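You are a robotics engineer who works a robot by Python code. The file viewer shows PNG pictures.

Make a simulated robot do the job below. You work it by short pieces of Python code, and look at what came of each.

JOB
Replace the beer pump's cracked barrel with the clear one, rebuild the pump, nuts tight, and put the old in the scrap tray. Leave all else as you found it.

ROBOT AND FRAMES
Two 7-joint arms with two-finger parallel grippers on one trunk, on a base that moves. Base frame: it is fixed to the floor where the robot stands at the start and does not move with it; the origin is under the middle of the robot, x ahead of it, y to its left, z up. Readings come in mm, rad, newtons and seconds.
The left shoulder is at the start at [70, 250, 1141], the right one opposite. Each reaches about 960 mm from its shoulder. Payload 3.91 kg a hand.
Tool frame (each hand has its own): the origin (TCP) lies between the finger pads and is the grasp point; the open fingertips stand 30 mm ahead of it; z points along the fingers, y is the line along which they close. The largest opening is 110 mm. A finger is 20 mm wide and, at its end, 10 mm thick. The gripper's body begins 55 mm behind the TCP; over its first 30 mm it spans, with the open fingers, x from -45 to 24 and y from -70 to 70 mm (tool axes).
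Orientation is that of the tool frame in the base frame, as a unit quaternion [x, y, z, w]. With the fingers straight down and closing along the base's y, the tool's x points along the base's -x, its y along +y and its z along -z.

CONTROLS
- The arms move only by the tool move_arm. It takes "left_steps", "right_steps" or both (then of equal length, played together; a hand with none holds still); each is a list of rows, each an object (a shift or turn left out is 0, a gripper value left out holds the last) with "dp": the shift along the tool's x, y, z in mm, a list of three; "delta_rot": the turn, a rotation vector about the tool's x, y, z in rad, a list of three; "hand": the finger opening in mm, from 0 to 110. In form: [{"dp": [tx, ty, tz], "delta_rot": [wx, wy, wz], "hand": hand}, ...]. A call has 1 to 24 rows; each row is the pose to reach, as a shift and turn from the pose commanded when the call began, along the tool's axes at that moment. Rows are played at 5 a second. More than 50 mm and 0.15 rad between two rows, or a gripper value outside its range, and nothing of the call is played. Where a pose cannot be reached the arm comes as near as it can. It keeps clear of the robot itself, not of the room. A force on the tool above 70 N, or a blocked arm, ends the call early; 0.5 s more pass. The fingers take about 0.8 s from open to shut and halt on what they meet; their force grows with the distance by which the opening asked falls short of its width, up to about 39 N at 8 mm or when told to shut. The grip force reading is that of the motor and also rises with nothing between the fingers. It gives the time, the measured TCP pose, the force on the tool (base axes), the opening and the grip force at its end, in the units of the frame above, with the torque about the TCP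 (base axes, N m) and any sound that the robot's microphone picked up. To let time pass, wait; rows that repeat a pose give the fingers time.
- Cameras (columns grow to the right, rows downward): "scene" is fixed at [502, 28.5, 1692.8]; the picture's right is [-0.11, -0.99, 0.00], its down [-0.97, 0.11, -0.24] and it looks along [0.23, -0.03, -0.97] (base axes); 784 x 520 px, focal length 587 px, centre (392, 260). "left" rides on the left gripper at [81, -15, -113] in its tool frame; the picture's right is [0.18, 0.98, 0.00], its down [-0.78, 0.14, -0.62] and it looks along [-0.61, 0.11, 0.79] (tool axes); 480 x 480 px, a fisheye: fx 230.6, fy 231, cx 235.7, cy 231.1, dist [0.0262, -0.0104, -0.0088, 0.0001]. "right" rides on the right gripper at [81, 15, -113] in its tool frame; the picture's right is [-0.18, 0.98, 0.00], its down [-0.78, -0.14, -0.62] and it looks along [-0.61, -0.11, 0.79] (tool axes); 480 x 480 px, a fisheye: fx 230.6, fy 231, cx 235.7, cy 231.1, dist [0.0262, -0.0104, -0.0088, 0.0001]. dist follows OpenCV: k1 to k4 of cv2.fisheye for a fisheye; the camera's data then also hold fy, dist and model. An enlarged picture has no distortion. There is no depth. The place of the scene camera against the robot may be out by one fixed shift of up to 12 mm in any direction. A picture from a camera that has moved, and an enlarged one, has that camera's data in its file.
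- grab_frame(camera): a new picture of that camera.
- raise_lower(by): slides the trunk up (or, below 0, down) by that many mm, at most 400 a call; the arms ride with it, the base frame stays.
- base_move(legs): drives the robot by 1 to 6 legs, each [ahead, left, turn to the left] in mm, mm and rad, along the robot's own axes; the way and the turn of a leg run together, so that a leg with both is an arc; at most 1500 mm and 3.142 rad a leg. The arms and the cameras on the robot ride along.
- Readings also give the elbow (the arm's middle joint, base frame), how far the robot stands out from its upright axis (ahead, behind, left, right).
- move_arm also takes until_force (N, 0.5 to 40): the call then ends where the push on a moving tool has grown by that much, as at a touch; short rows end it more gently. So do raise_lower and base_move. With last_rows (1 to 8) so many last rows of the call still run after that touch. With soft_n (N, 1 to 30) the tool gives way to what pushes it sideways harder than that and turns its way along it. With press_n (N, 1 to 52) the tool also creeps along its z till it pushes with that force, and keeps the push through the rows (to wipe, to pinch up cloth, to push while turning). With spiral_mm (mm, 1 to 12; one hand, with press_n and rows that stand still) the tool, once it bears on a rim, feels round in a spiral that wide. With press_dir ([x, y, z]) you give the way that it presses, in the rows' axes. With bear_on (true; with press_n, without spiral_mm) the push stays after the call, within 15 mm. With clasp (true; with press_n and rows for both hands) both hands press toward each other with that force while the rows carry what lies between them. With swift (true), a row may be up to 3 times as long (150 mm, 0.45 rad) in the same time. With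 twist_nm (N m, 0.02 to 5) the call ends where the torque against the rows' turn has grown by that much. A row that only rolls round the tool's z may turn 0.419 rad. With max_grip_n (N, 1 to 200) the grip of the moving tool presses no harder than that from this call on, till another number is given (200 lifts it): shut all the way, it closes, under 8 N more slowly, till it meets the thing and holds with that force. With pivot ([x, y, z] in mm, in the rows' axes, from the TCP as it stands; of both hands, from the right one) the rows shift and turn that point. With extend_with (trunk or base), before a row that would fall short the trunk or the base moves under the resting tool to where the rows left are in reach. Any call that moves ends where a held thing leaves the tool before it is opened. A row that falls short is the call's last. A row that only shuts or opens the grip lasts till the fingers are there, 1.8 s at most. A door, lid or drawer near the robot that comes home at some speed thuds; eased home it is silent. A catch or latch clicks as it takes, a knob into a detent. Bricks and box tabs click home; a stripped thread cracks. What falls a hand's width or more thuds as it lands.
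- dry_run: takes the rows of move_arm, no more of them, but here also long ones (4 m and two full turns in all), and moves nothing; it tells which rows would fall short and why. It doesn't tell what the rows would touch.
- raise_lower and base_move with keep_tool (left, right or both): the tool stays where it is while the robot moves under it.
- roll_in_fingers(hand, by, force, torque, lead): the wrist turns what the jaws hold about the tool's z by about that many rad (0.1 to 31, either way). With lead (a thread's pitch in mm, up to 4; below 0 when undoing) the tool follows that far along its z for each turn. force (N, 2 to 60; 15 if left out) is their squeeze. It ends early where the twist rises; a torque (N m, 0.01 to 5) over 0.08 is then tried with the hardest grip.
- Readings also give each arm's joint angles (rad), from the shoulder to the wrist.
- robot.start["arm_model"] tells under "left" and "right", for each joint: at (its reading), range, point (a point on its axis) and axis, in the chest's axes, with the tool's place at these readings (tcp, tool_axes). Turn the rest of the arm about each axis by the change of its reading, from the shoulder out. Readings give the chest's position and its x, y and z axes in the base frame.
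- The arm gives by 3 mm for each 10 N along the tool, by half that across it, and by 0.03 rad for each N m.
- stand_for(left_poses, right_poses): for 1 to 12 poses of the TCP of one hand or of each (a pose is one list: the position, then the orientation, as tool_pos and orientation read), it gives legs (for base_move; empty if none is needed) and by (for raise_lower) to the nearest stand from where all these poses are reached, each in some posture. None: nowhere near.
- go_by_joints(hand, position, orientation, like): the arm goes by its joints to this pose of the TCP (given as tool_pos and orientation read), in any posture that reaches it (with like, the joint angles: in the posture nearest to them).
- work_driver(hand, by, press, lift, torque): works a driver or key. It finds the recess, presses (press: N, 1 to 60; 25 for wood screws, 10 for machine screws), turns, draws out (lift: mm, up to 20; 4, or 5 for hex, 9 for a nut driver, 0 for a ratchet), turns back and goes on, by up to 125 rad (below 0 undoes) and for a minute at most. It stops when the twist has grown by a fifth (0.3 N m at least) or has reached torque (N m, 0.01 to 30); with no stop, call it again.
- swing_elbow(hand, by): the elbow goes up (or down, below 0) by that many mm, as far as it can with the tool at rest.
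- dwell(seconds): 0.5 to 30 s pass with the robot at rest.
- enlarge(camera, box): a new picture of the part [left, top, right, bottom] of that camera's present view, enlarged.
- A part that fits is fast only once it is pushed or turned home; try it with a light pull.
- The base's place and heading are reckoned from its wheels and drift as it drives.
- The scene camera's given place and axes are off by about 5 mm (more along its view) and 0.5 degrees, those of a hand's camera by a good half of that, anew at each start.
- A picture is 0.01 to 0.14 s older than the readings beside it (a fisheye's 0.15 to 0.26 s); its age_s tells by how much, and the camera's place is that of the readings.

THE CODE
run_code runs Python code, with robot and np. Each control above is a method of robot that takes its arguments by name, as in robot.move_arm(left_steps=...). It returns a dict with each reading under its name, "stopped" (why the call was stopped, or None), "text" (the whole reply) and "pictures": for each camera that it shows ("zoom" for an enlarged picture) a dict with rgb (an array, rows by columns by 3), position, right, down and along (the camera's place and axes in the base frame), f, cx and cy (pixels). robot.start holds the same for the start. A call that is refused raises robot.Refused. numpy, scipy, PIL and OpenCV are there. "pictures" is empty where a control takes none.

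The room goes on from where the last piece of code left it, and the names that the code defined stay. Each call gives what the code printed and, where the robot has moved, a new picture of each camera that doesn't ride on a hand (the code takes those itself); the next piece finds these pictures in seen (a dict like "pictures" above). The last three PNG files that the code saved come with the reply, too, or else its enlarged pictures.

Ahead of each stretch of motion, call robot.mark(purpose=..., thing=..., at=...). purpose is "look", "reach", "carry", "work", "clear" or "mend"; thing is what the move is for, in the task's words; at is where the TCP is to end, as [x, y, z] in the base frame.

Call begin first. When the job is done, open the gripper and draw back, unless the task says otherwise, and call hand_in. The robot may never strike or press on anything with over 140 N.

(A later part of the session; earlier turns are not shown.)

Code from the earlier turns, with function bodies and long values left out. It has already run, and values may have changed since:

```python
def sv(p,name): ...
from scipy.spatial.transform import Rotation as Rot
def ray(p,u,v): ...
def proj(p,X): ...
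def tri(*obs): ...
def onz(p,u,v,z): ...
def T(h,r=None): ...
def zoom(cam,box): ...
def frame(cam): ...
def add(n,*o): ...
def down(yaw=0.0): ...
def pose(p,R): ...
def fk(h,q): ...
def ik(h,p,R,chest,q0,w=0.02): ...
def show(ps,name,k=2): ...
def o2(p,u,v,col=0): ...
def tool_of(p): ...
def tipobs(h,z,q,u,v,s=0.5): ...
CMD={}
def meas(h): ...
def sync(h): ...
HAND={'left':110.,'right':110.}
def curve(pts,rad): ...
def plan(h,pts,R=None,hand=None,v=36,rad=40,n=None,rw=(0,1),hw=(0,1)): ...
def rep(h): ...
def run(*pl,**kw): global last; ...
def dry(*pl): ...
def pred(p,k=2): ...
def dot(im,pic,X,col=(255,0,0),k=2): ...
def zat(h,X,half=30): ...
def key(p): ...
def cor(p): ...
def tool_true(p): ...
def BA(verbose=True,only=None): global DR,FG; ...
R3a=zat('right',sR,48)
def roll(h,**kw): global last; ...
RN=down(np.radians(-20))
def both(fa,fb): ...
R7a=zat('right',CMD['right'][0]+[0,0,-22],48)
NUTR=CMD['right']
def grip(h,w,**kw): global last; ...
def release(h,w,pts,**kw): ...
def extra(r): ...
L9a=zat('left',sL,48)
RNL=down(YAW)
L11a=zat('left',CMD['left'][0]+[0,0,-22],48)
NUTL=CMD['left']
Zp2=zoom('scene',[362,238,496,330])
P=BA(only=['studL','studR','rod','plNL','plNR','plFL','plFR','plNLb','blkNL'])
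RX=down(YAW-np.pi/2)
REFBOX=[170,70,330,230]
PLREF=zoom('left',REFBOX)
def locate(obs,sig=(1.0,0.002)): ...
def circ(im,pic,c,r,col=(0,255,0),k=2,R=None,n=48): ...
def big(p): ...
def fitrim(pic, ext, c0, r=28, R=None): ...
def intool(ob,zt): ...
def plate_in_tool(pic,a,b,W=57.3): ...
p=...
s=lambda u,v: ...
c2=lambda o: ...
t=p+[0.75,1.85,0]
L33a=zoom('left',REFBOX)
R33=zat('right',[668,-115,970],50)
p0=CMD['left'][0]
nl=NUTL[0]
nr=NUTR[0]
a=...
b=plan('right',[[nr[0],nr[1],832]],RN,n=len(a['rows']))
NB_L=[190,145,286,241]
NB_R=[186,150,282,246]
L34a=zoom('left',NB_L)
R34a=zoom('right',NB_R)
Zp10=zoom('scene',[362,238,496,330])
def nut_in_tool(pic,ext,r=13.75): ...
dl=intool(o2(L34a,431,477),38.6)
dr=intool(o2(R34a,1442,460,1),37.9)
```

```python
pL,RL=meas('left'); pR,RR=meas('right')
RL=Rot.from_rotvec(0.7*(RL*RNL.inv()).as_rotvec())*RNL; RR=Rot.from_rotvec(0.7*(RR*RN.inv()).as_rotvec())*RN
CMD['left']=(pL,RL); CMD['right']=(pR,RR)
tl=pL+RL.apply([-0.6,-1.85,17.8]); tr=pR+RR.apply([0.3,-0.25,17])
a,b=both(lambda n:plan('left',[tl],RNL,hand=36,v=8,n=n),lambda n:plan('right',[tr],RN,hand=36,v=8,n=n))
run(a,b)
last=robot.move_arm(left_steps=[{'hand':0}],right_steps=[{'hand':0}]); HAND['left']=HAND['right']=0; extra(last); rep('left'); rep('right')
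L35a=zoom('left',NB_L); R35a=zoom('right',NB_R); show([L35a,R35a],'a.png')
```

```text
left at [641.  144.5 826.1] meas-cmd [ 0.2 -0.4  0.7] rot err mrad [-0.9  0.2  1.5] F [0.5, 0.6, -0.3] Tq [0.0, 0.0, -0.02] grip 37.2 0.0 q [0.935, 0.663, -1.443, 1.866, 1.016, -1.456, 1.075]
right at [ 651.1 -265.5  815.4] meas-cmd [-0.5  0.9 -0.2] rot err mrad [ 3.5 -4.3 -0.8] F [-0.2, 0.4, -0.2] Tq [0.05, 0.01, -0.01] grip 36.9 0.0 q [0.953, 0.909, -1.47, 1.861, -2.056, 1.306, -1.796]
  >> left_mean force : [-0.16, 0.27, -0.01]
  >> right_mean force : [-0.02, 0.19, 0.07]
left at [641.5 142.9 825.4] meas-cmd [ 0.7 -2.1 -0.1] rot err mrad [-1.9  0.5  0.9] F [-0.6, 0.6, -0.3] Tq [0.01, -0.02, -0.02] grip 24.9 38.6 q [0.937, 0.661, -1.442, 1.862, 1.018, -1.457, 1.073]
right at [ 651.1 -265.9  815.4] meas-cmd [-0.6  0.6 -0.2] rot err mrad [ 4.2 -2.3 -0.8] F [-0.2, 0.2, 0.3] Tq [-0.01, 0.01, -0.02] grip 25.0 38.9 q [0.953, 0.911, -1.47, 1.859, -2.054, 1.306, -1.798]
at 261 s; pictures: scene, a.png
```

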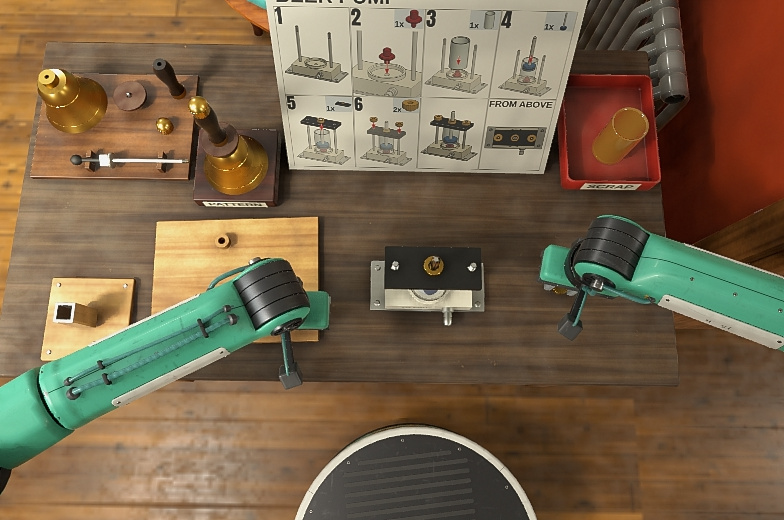

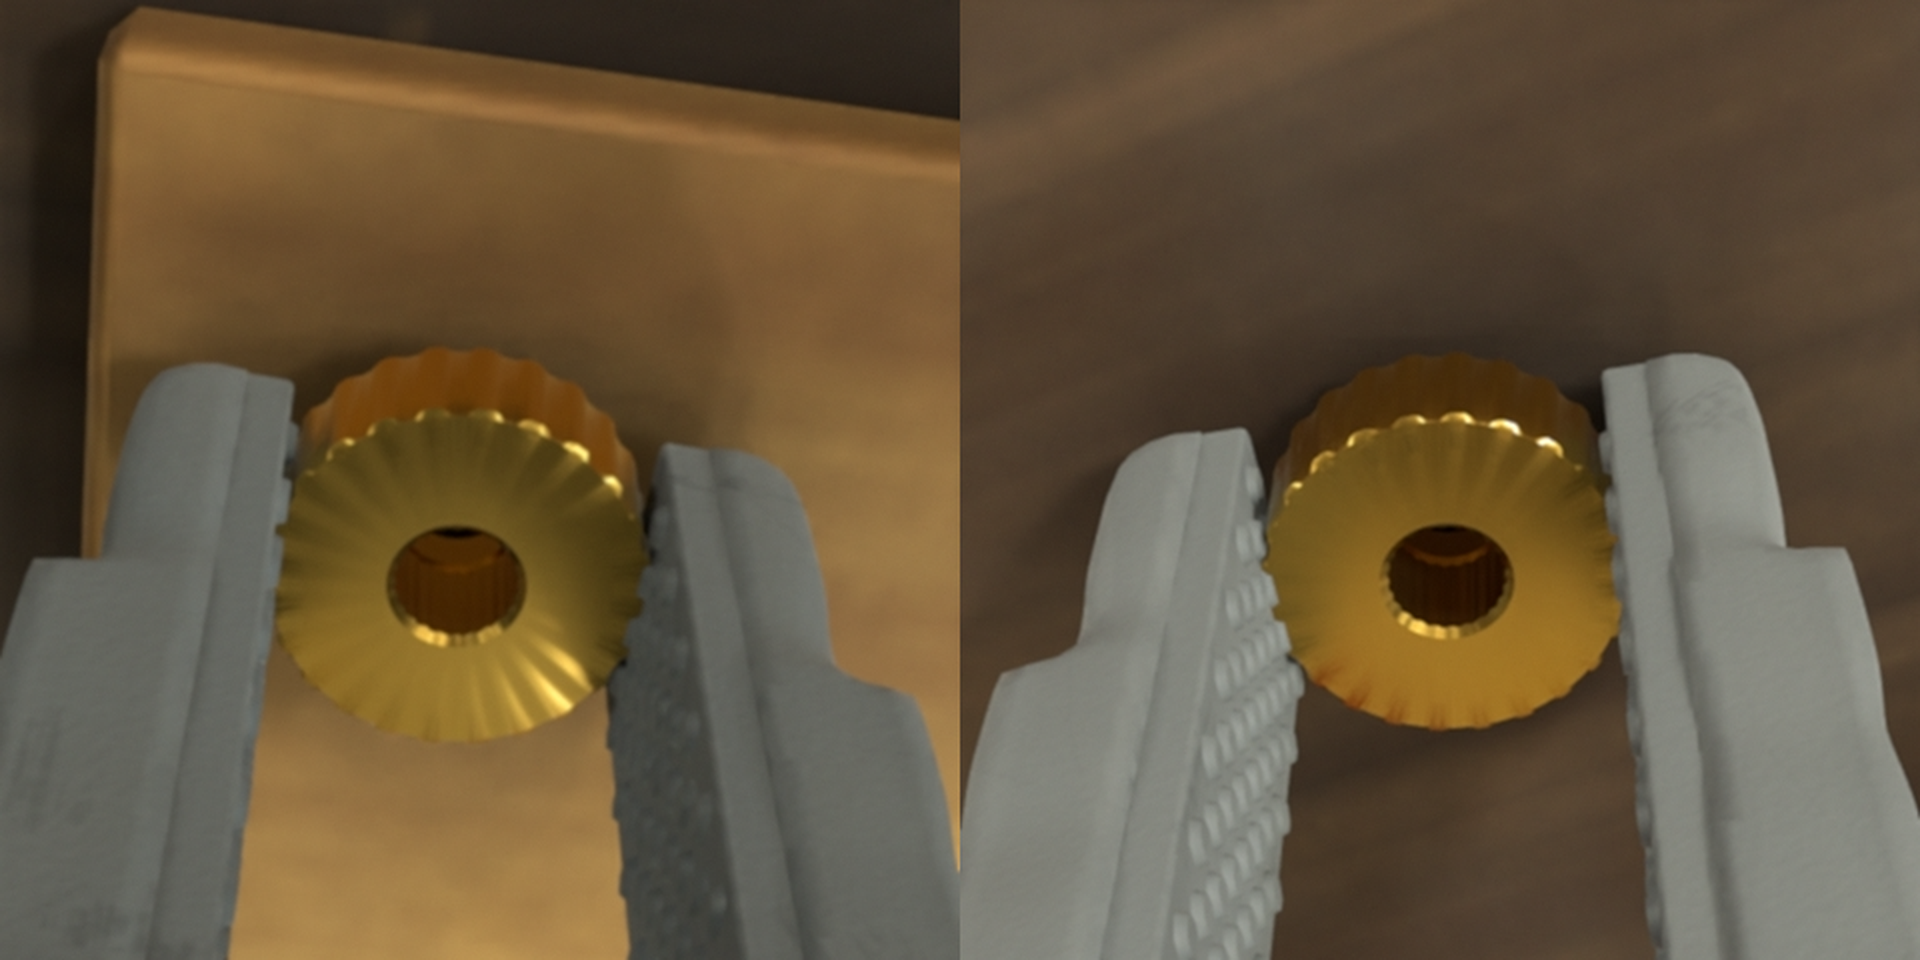

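```python
nLt=intool(o2(L35a,456,586),21.7); nRt=intool(o2(R35a,1447,581,1),21.0); print(nLt,nRt)
sR=P['studR'];sL=P['studL']
CMD['right']=(CMD['right'][0]+[-0.5,0.5,0],Rot.from_rotvec([0.002,-0.002,0])*RN); p0=CMD['right'][0]
CMD['left']=(CMD['left'][0]+[0.4,-1,0],RNL)
robot.mark(purpose='carry',thing='right nut onto its stud',at=[float(sR[0]),float(sR[1]),958.])
a,b=both(lambda n:plan('right',[[p0[0],p0[1],998],[sR[0],sR[1],1000],[sR[0],sR[1],979]],RN,rad=[60,18],n=n),lambda n:plan('left',[CMD['left'][0]+[0,0,170]],n=n))
run(a,b)
R36=frame('right'); R36a=zoom('right',[165,90,325,250]); R36b=zoom('right',NB_R); show([R36a,R36b],'a.png'); print(pred(R36a)); print(pred(R36b))
```

```text
[ 0.2 -0.  21.7] [-0.6  0.1 21. ]
right at [ 668.4 -110.4  979.3] meas-cmd [-0.5  1.   0.3] rot err mrad [ 2.1 -0.9 -1.1] F [0.1, 0.6, -0.7] Tq [-0.02, 0.01, -0.02] grip 25.0 39.5 q [1.218, 0.602, -1.388, 1.937, -1.854, 1.648, -1.496]
left at [641.1 144.8 995.9] meas-cmd [-0.1  0.8  0.4] rot err mrad [-3.5  0.7  1.3] F [0.1, -0.2, -0.7] Tq [0.01, 0.02, -0.01] grip 24.9 39.0 q [1.164, 0.7, -1.297, 2.059, 1.297, -1.714, 1.169]
{'studR': [413.0, 653.0], 'rod': [804.0, 628.0], 'plNR': [261.0, 473.0], 'bpNR': [216.0, 277.0], 'scNR': [272.0, 305.0], 'scFL': [959.0, 265.0], 'scFR': [361.0, 510.0], 'blkNR': [294.0, 270.0], 'plFR': [404.0, 760.0]}
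{'studR': [486.0, 429.0], 'plNR': [201.0, 91.0], 'scFR': [390.0, 160.0], 'plFR': [469.0, 632.0]}
at 264 s; pictures: scene, a.png
```

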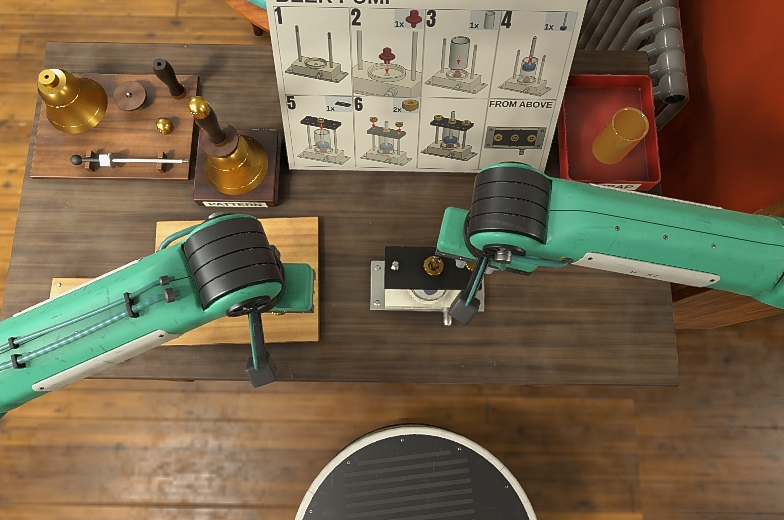

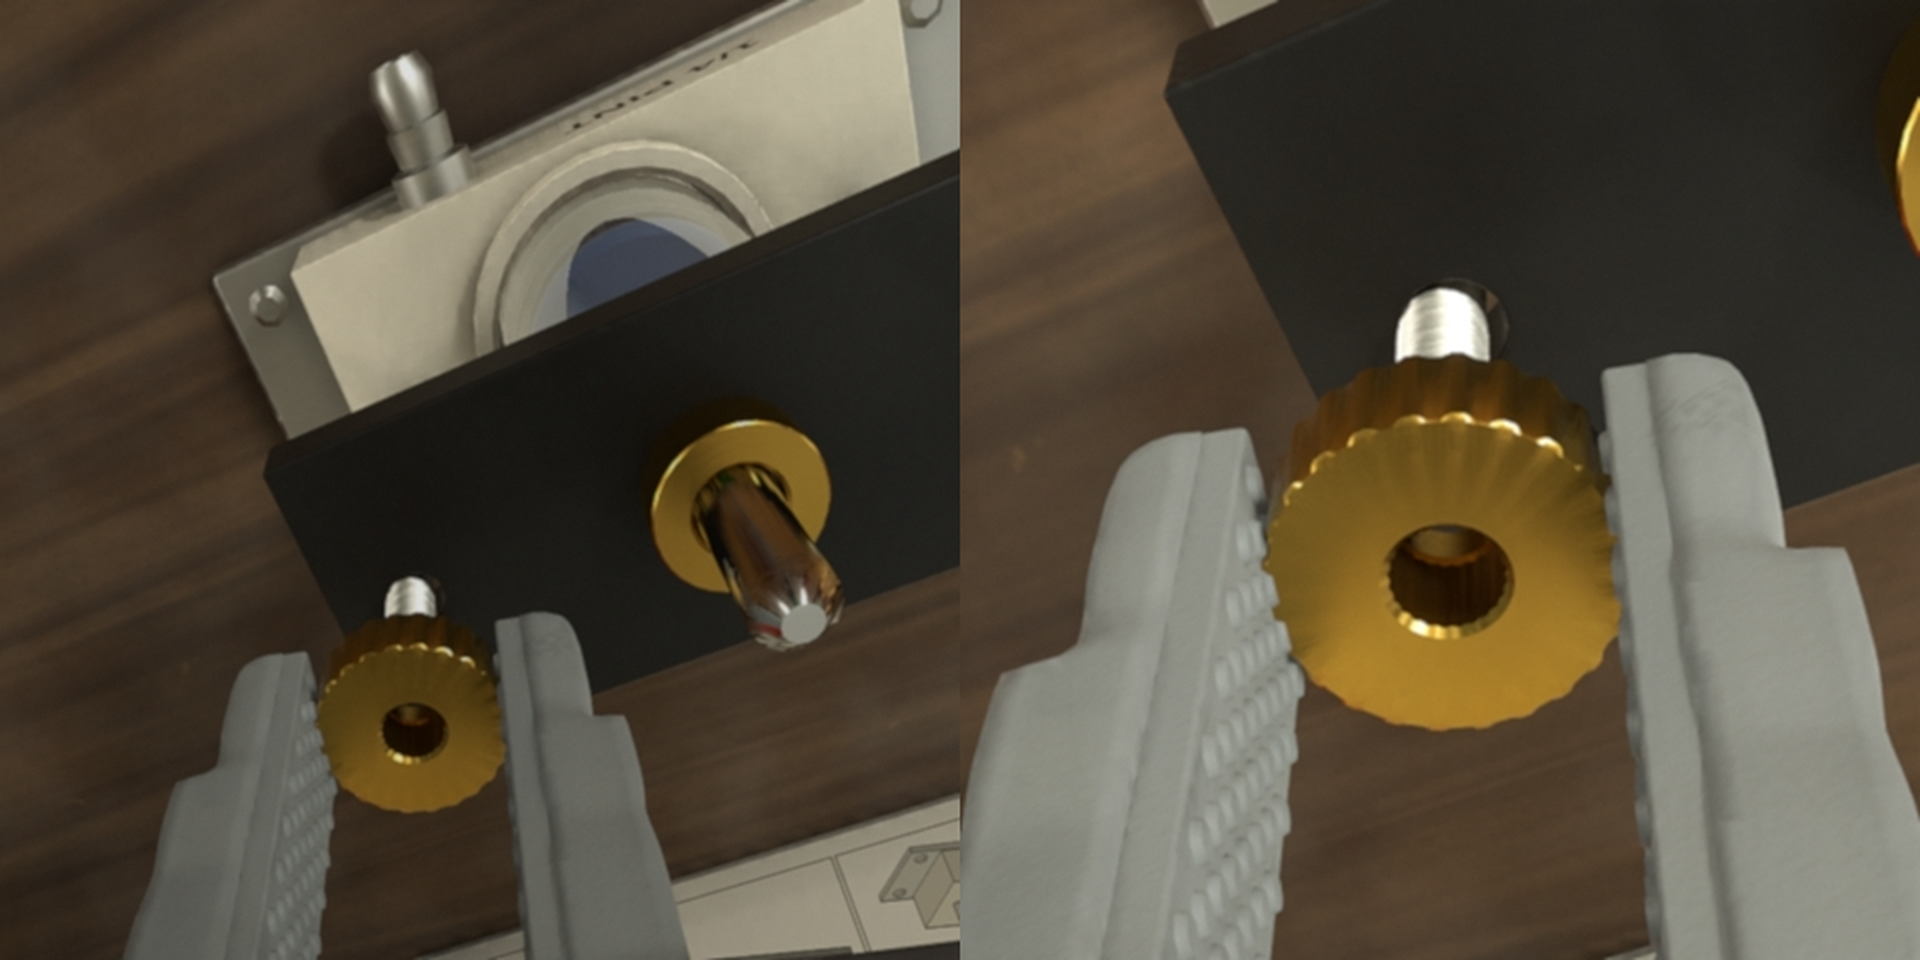

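```python
# the plate's and rod's new places, from the fixed camera
sh=onz(cor(Zp10),(1844-980)/1.25,360/1.25,917.2)-onz(cor(Zp2),869/1.25,361/1.25,917.2); print(sh)
for n in('plNR','plNL','plFL','plFR'): P[n+'2']=P[n]+sh
P['rod2']=P['rod']+onz(cor(Zp10),(1520-980)/1.25,151/1.25,967)-onz(cor(Zp2),543/1.25,149/1.25,967)
p,R=locate([('plNR2',o2(R36b,1165,95,1)),('rod2',o2(R36a,803,624)),('bpNR',o2(R36a,213,278)),('scNR',o2(R36a,268,306)),('blkNR',o2(R36a,291,271))])
print(p,1000*(R*RN.inv()).as_rotvec(),'stud in tool',R.inv().apply(sR-p))
CMD['right']=(p,Rot.from_rotvec(0.5*(R*RN.inv()).as_rotvec())*RN); t=sR-RN.apply([nRt[0],nRt[1],0])
run(plan('right',[[t[0],t[1],974],[t[0],t[1],952]],RN,v=2.4,rad=2),until_force=4)
R37=frame('right'); R37b=zoom('right',NB_R); show([R37,R37b],'a.png')
```

```text
[0.3 0.9 0. ]
locate [-0.   0.6 -0. ] [ 0.9 -0.3 -0.3] res [0.8 0.7 0.1 0.5 0.4]
[ 669.1 -110.9  978.9] [ 2.1 -1.2 -0.6] stud in tool [-0.1 -0.7 43.1]
  STOPPED stopped in row 13 (right hand): the force on the tool changed by as much as was asked; the commanded pose now lies on the row's line, as far along as the tool got
right at [ 667.7 -111.3  958.9] meas-cmd [0. 0. 0.] rot err mrad [0. 0. 0.] F [-0.6, -0.5, 0.0] Tq [-0.01, 0.01, -0.02] grip 25.0 38.9 q [1.192, 0.602, -1.407, 1.923, -1.887, 1.62, -1.504]
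at 267 s; pictures: scene, a.png
```

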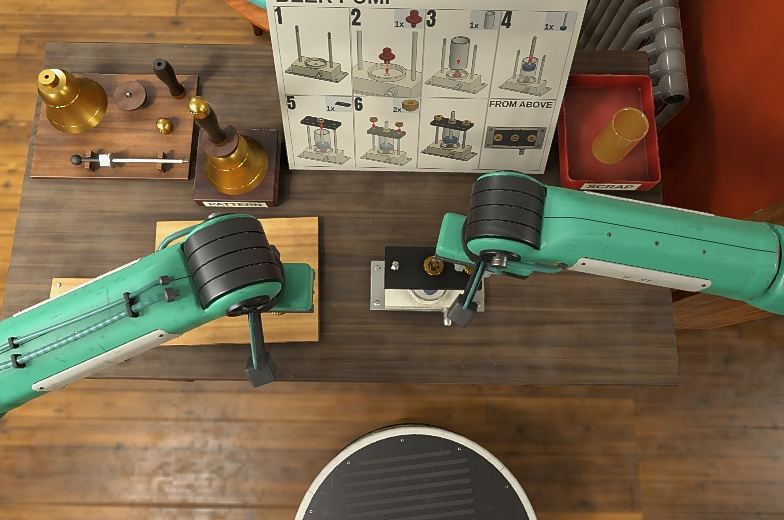

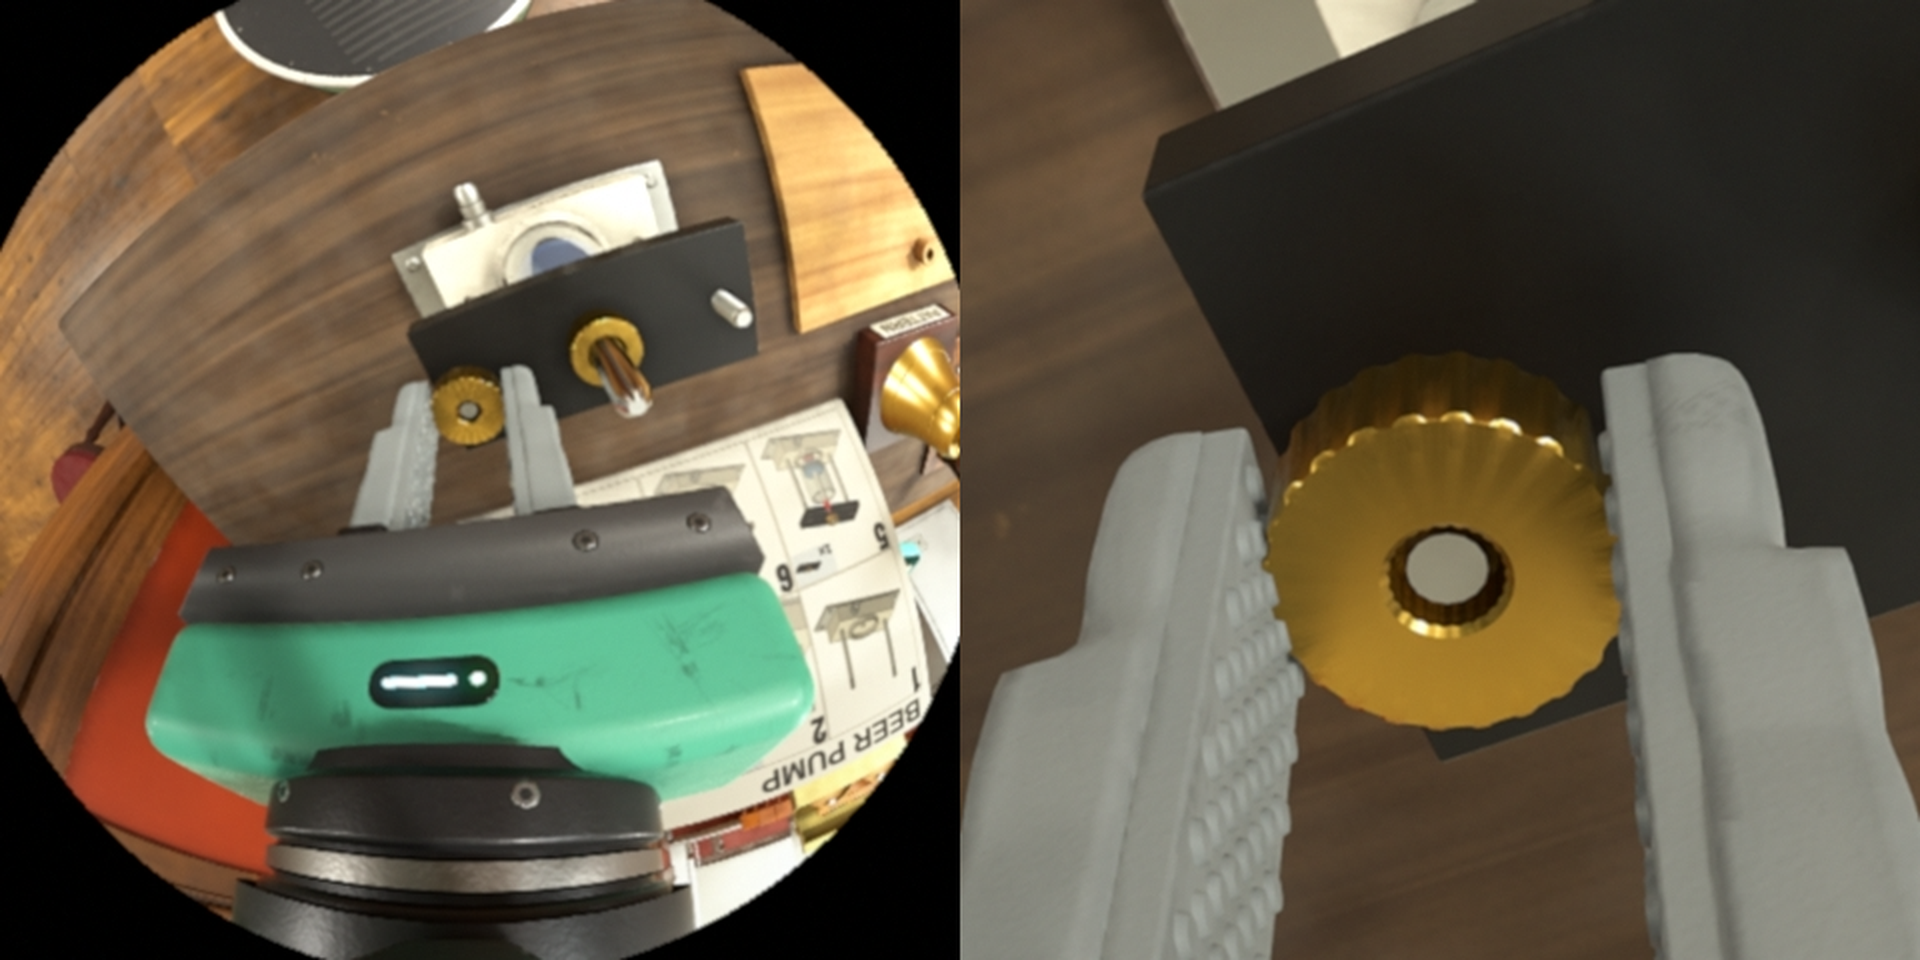

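```python
robot.mark(purpose='work',thing='right nut of the beer pump',at=[float(sR[0]),float(sR[1]),952.])
roll('right',by=25.1,force=15,torque=0.5,lead=1.5)
R38=frame('right'); R38b=zoom('right',NB_R); show([R38,R38b],'a.png')
```

```text
>> left_mean force : [-0.44, 0.02, -0.5]
  >> right_mean force : [-0.25, 0.11, -0.12]
  >> fingers rolled : 25.098
  >> strokes : 9
clock 318.6
right at [ 669.7 -110.9  953.9] meas-cmd [0. 0. 0.] rot err mrad [0. 0. 0.] F [1.1, 0.0, -0.6] Tq [0.03, -0.01, 0.0] grip 40.4 0.0 q [1.025, 0.565, -1.213, 1.913, -1.988, 1.752, 1.555]
at 319 s; pictures: scene, a.png
```

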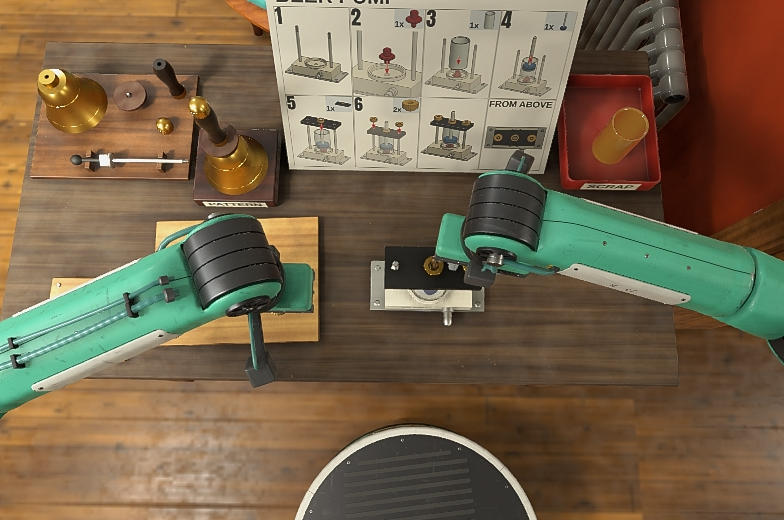

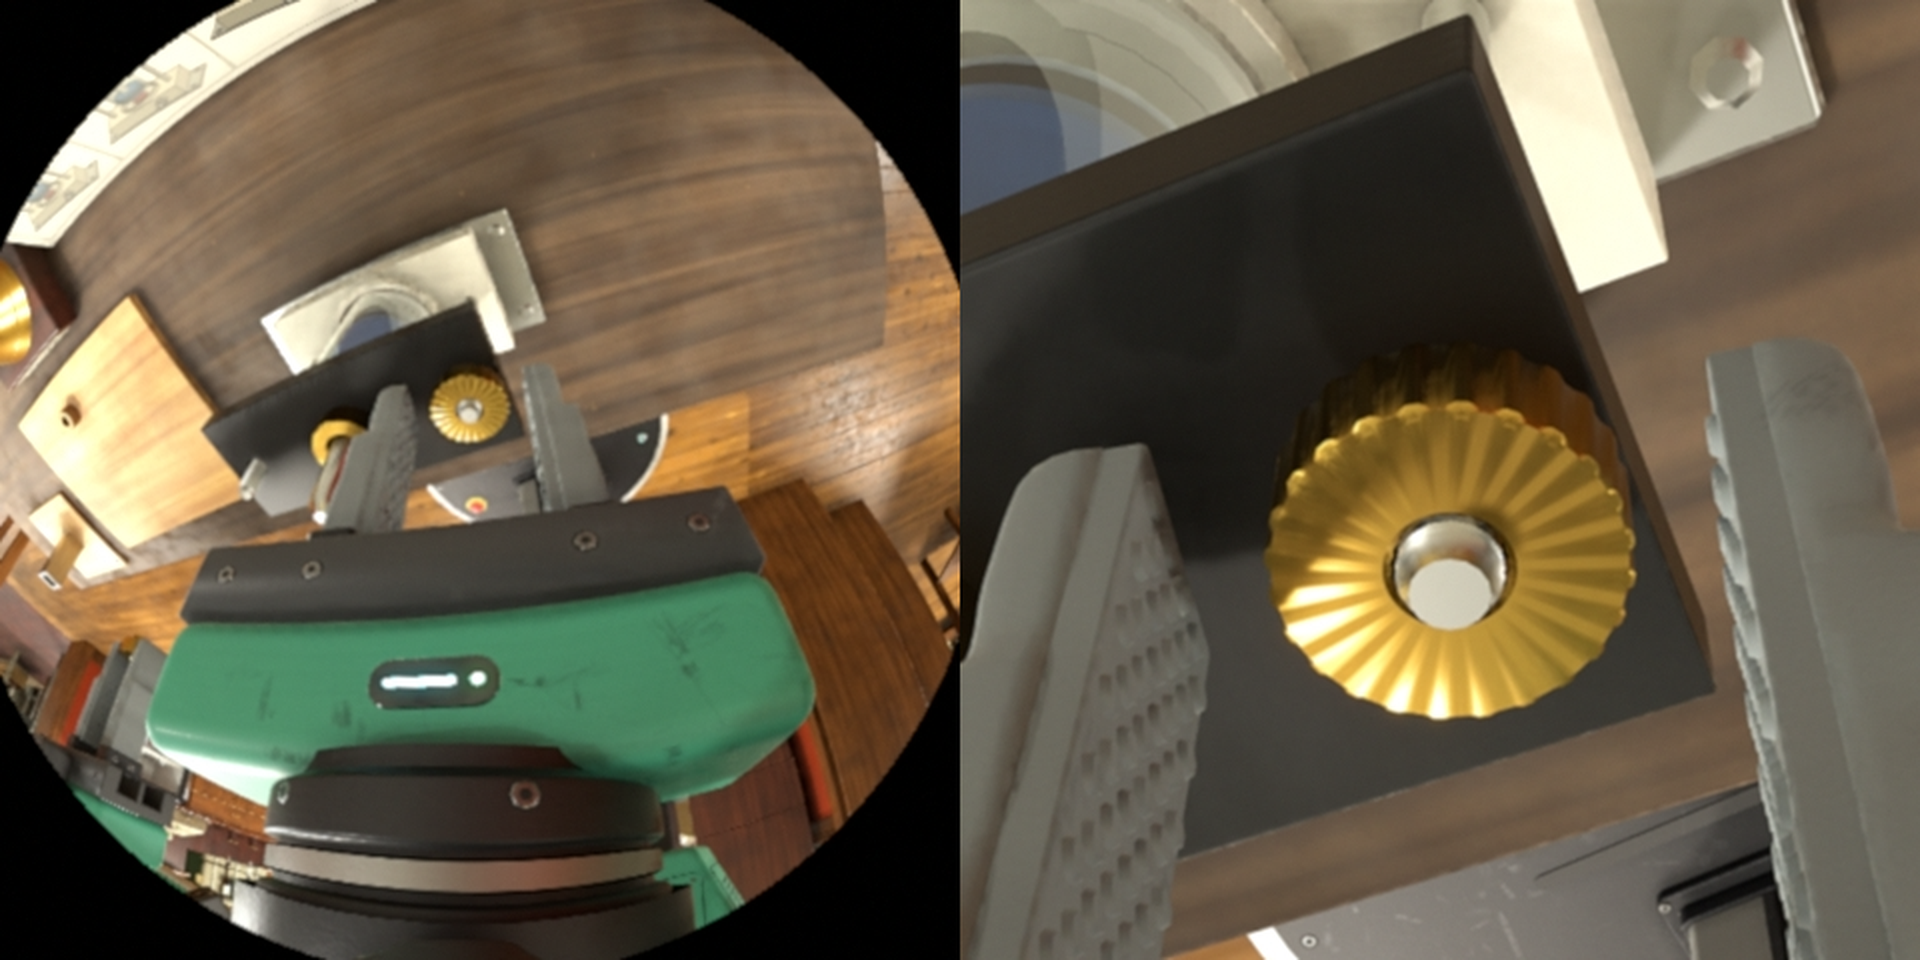

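```python
roll('right',by=7,force=15,torque=0.5,lead=1.5)
R39=frame('right'); R39b=zoom('right',NB_R); show([R3a,R39b],'a.png')
Zp11=zoom('scene',[362,238,496,330]); show([Zp10,Zp11],'b.png',1.25)
```

```text
>> left_mean force : [-0.09, -0.15, -0.22]
  >> right_mean force : [-0.48, 0.59, -0.33]
  >> fingers rolled : 6.999
  >> strokes : 3
clock 336.3
right at [ 670.1 -112.1  954.2] meas-cmd [0. 0. 0.] rot err mrad [0. 0. 0.] F [0.2, 0.1, -0.1] Tq [-0.01, -0.01, 0.03] grip 40.4 0.0 q [0.932, 0.536, -1.101, 1.911, -2.051, 1.831, 2.222]
at 336 s; pictures: scene, a.png, b.png
```

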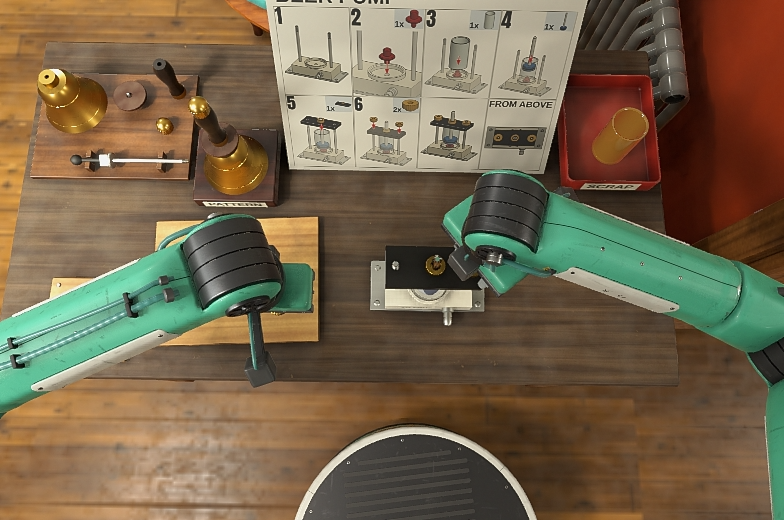

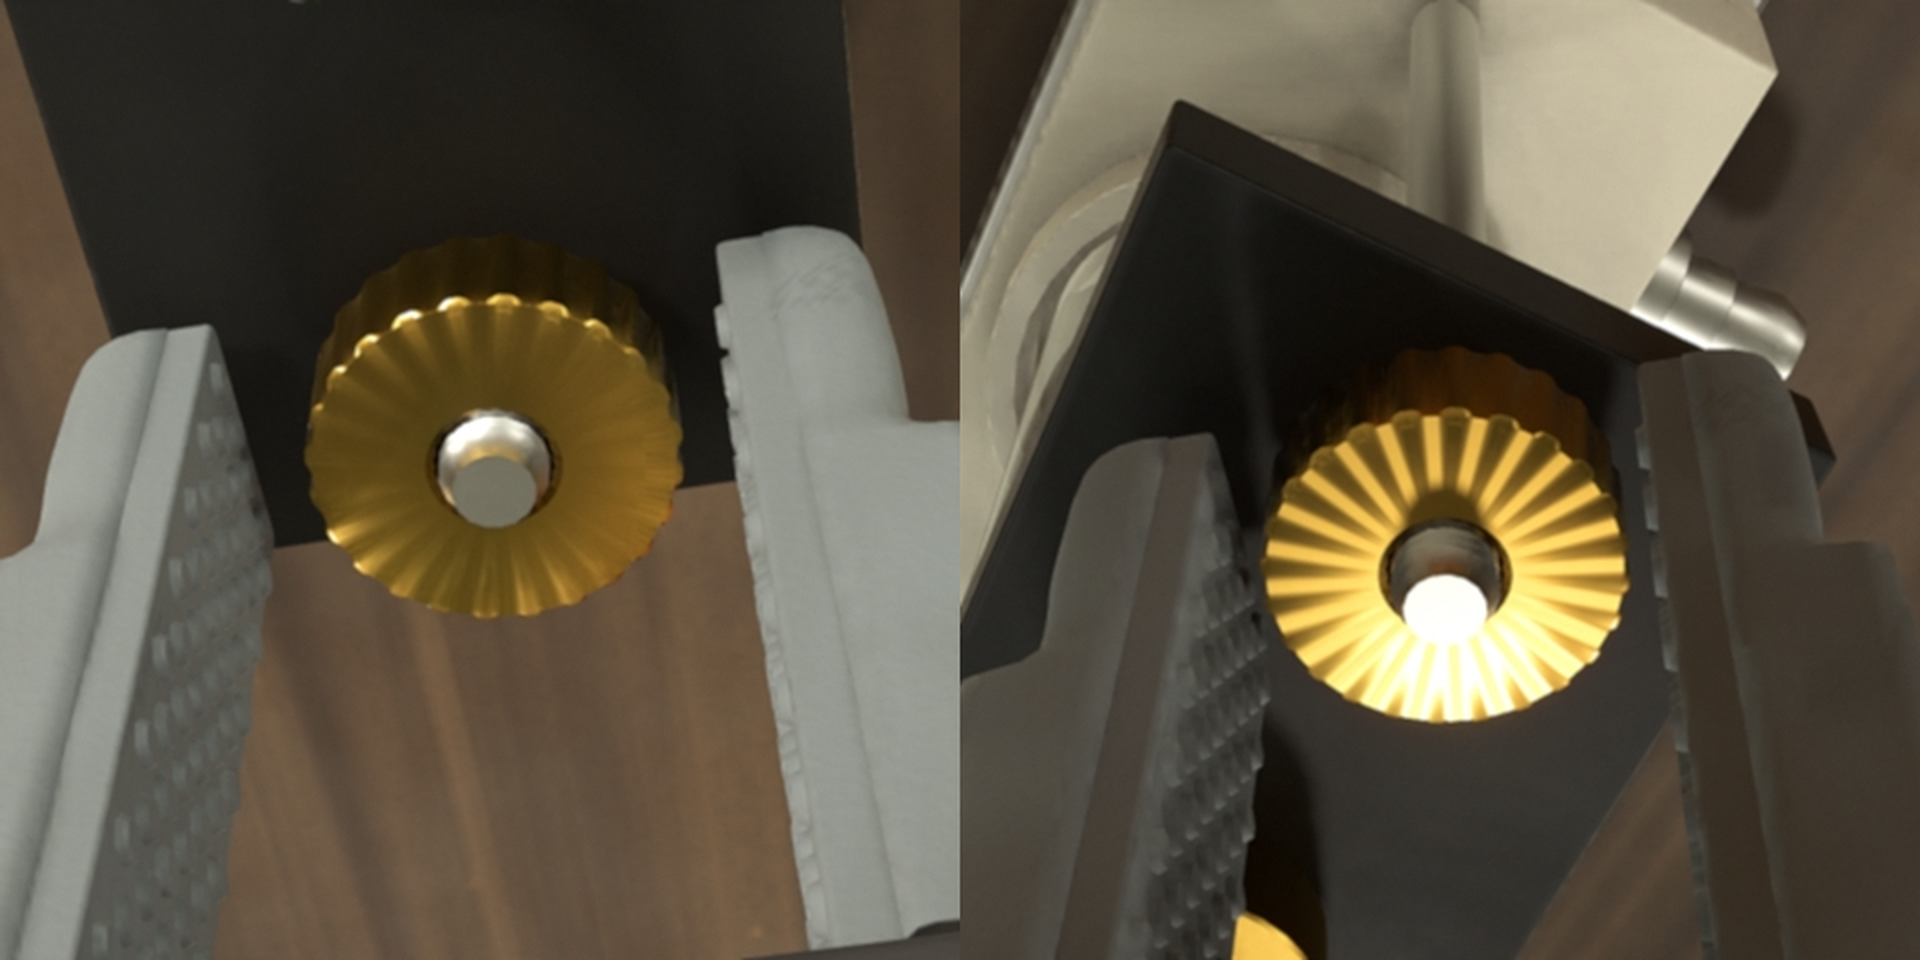

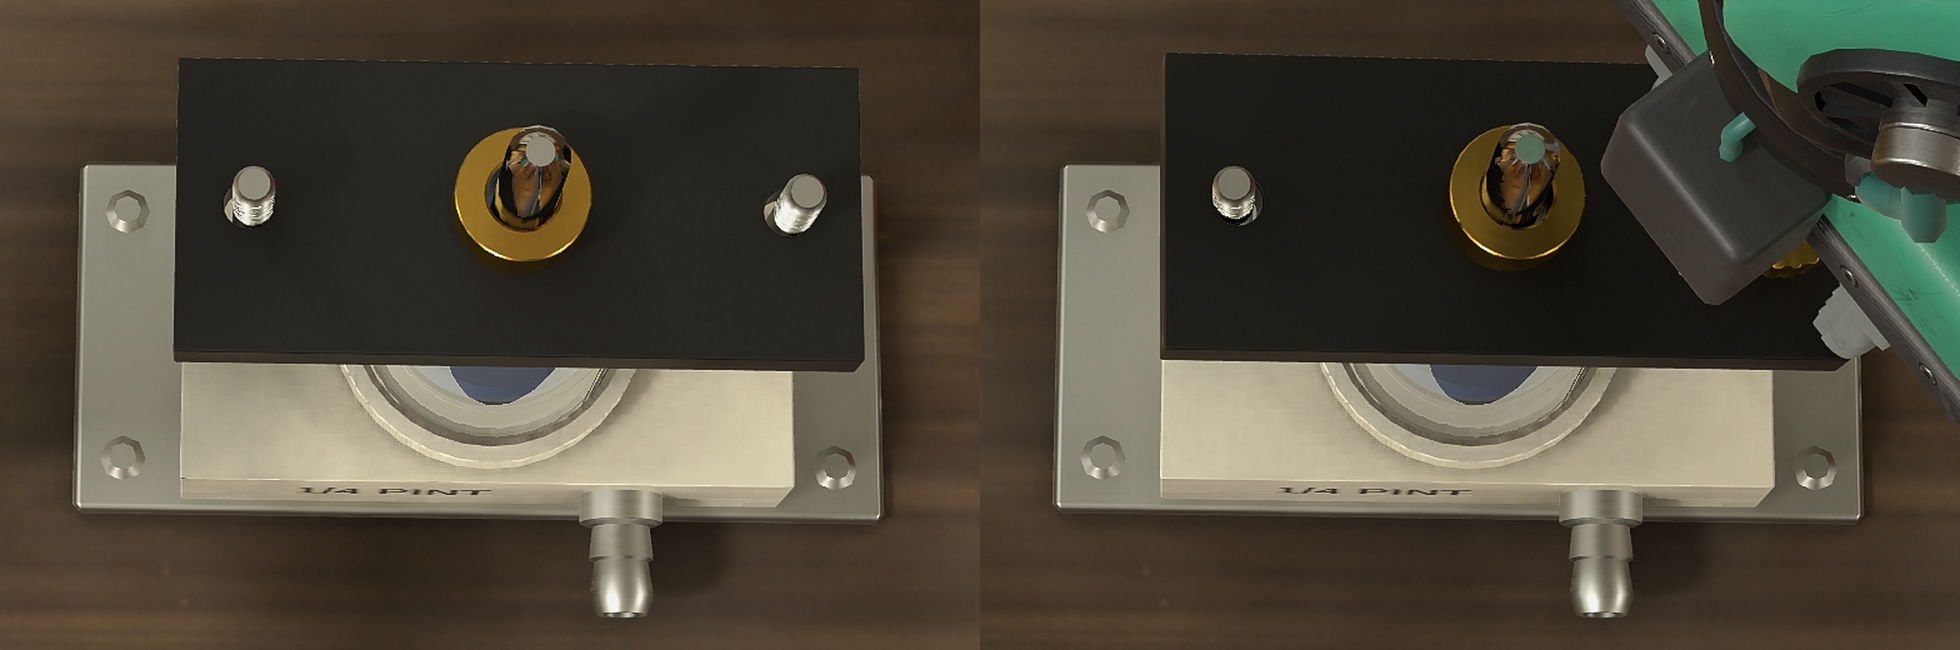

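```python
L39=frame('left'); L39a=zat('left',sL+[0,10,-15],30); show([L39,L39a],'a.png'); print(pred(L39a))
Zq=zoom('scene',[372,240,456,296]); show([Zq],'b.png',2)
```

```text
{'studL': [324.0, 591.0], 'plNL': [535.0, 212.0], 'plFL': [664.0, 750.0], 'plNLb': [605.0, 160.0], 'plNL2': [547.0, 216.0], 'plFL2': [675.0, 753.0]}
at 336 s; pictures: a.png, b.png
```

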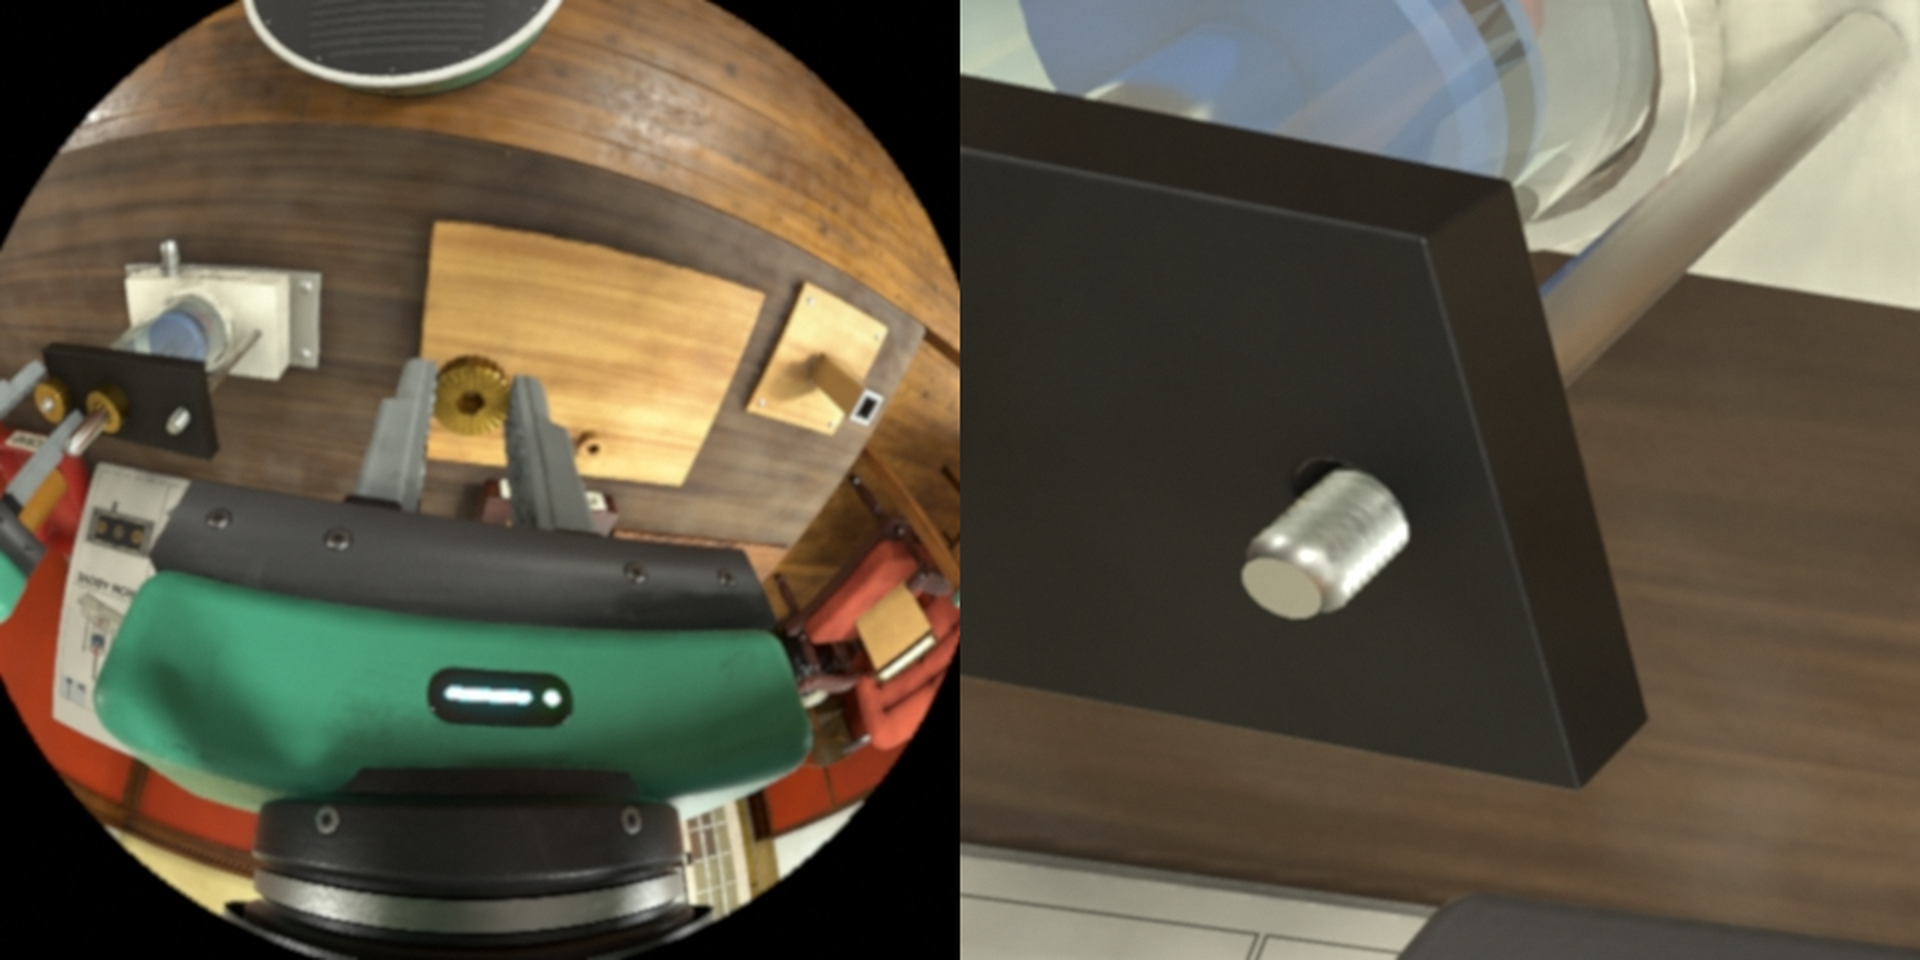

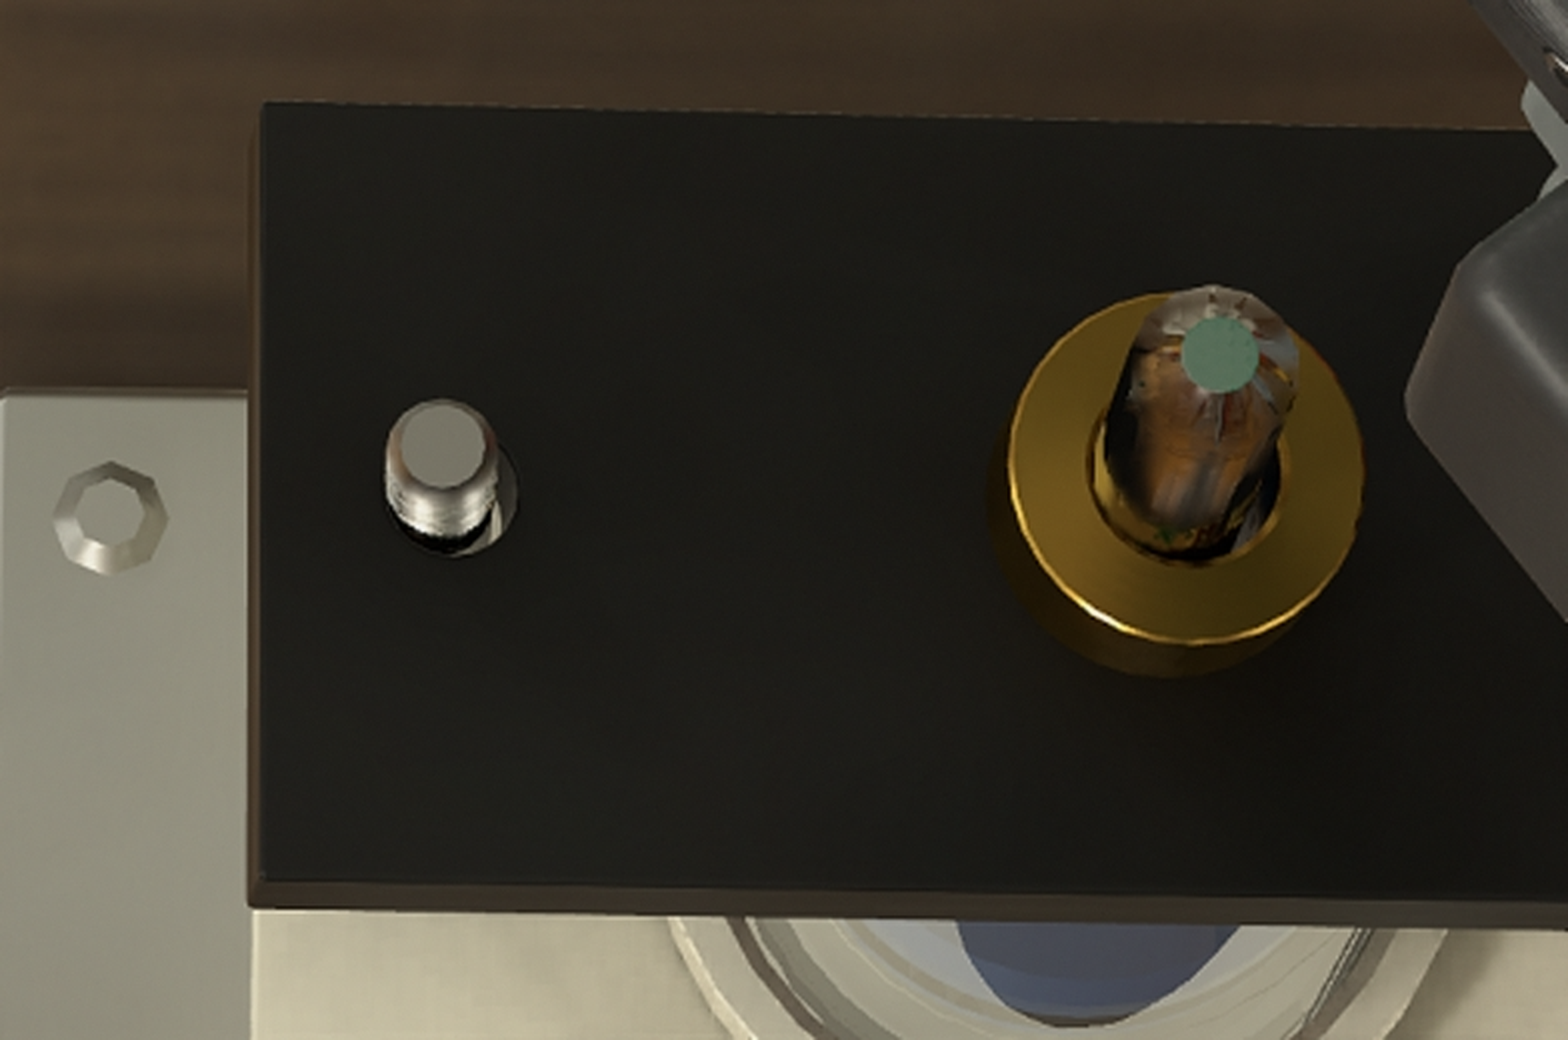

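```python
locate([('studL',o2(L39a,1283,588,1))])
A=tri(c2(o2(L39a,1425,239,1)),c2(o2(Zq,261,879))); B=tri(c2(o2(L39a,1580,789,1)),c2(o2(Zq,262,102))); S=tri(c2(o2(L39a,1283,588,1)),c2(o2(Zq,443,445)))
print(A,B,S); print(A[0]-P['plNL'],B[0]-P['plFL'],S[0]-P['studL'])
rise=((A[0]-P['plNL'])[2]+(B[0]-P['plFL'])[2])/2; tilt=rise/93.5; print('tilt',tilt,'nut over',tilt*17,tilt*24,'rad',tilt*17/1.25*2*np.pi)
def stud_out(pic,stud,hole,S):
    locate([(S,o2(pic,*stud))]); o,d=ray(cor(pic),*o2(pic,*hole)[1:]); t=((S-o)[:2]@d[:2])/(d[:2]@d[:2]); return S[2]-(o+t*d)[2]
Za=zat('right',sR,16); show([Za],'a.png')
print(last['right_grip_width'])
```

```text
locate [0.2 0.  0.1] [-0.  -0.1  0.1] res [0.1]
(array([654.6,   7.6, 924.8]), [0.1, 0.1]) (array([711.7,   1.1, 924.8]), [0.0, 0.0]) (array([682.4,  -8.7, 935.4]), [0.1, 0.1])
[-0.9 -1.2  7.7] [-0.7 -0.3  7.5] [ 0.1 -0.3 -0.3]
tilt 0.08087657534074144 nut over 1.3749017807926045 1.9410378081777946 rad 6.911010134312913
40.4
at 336 s; pictures: a.png
```

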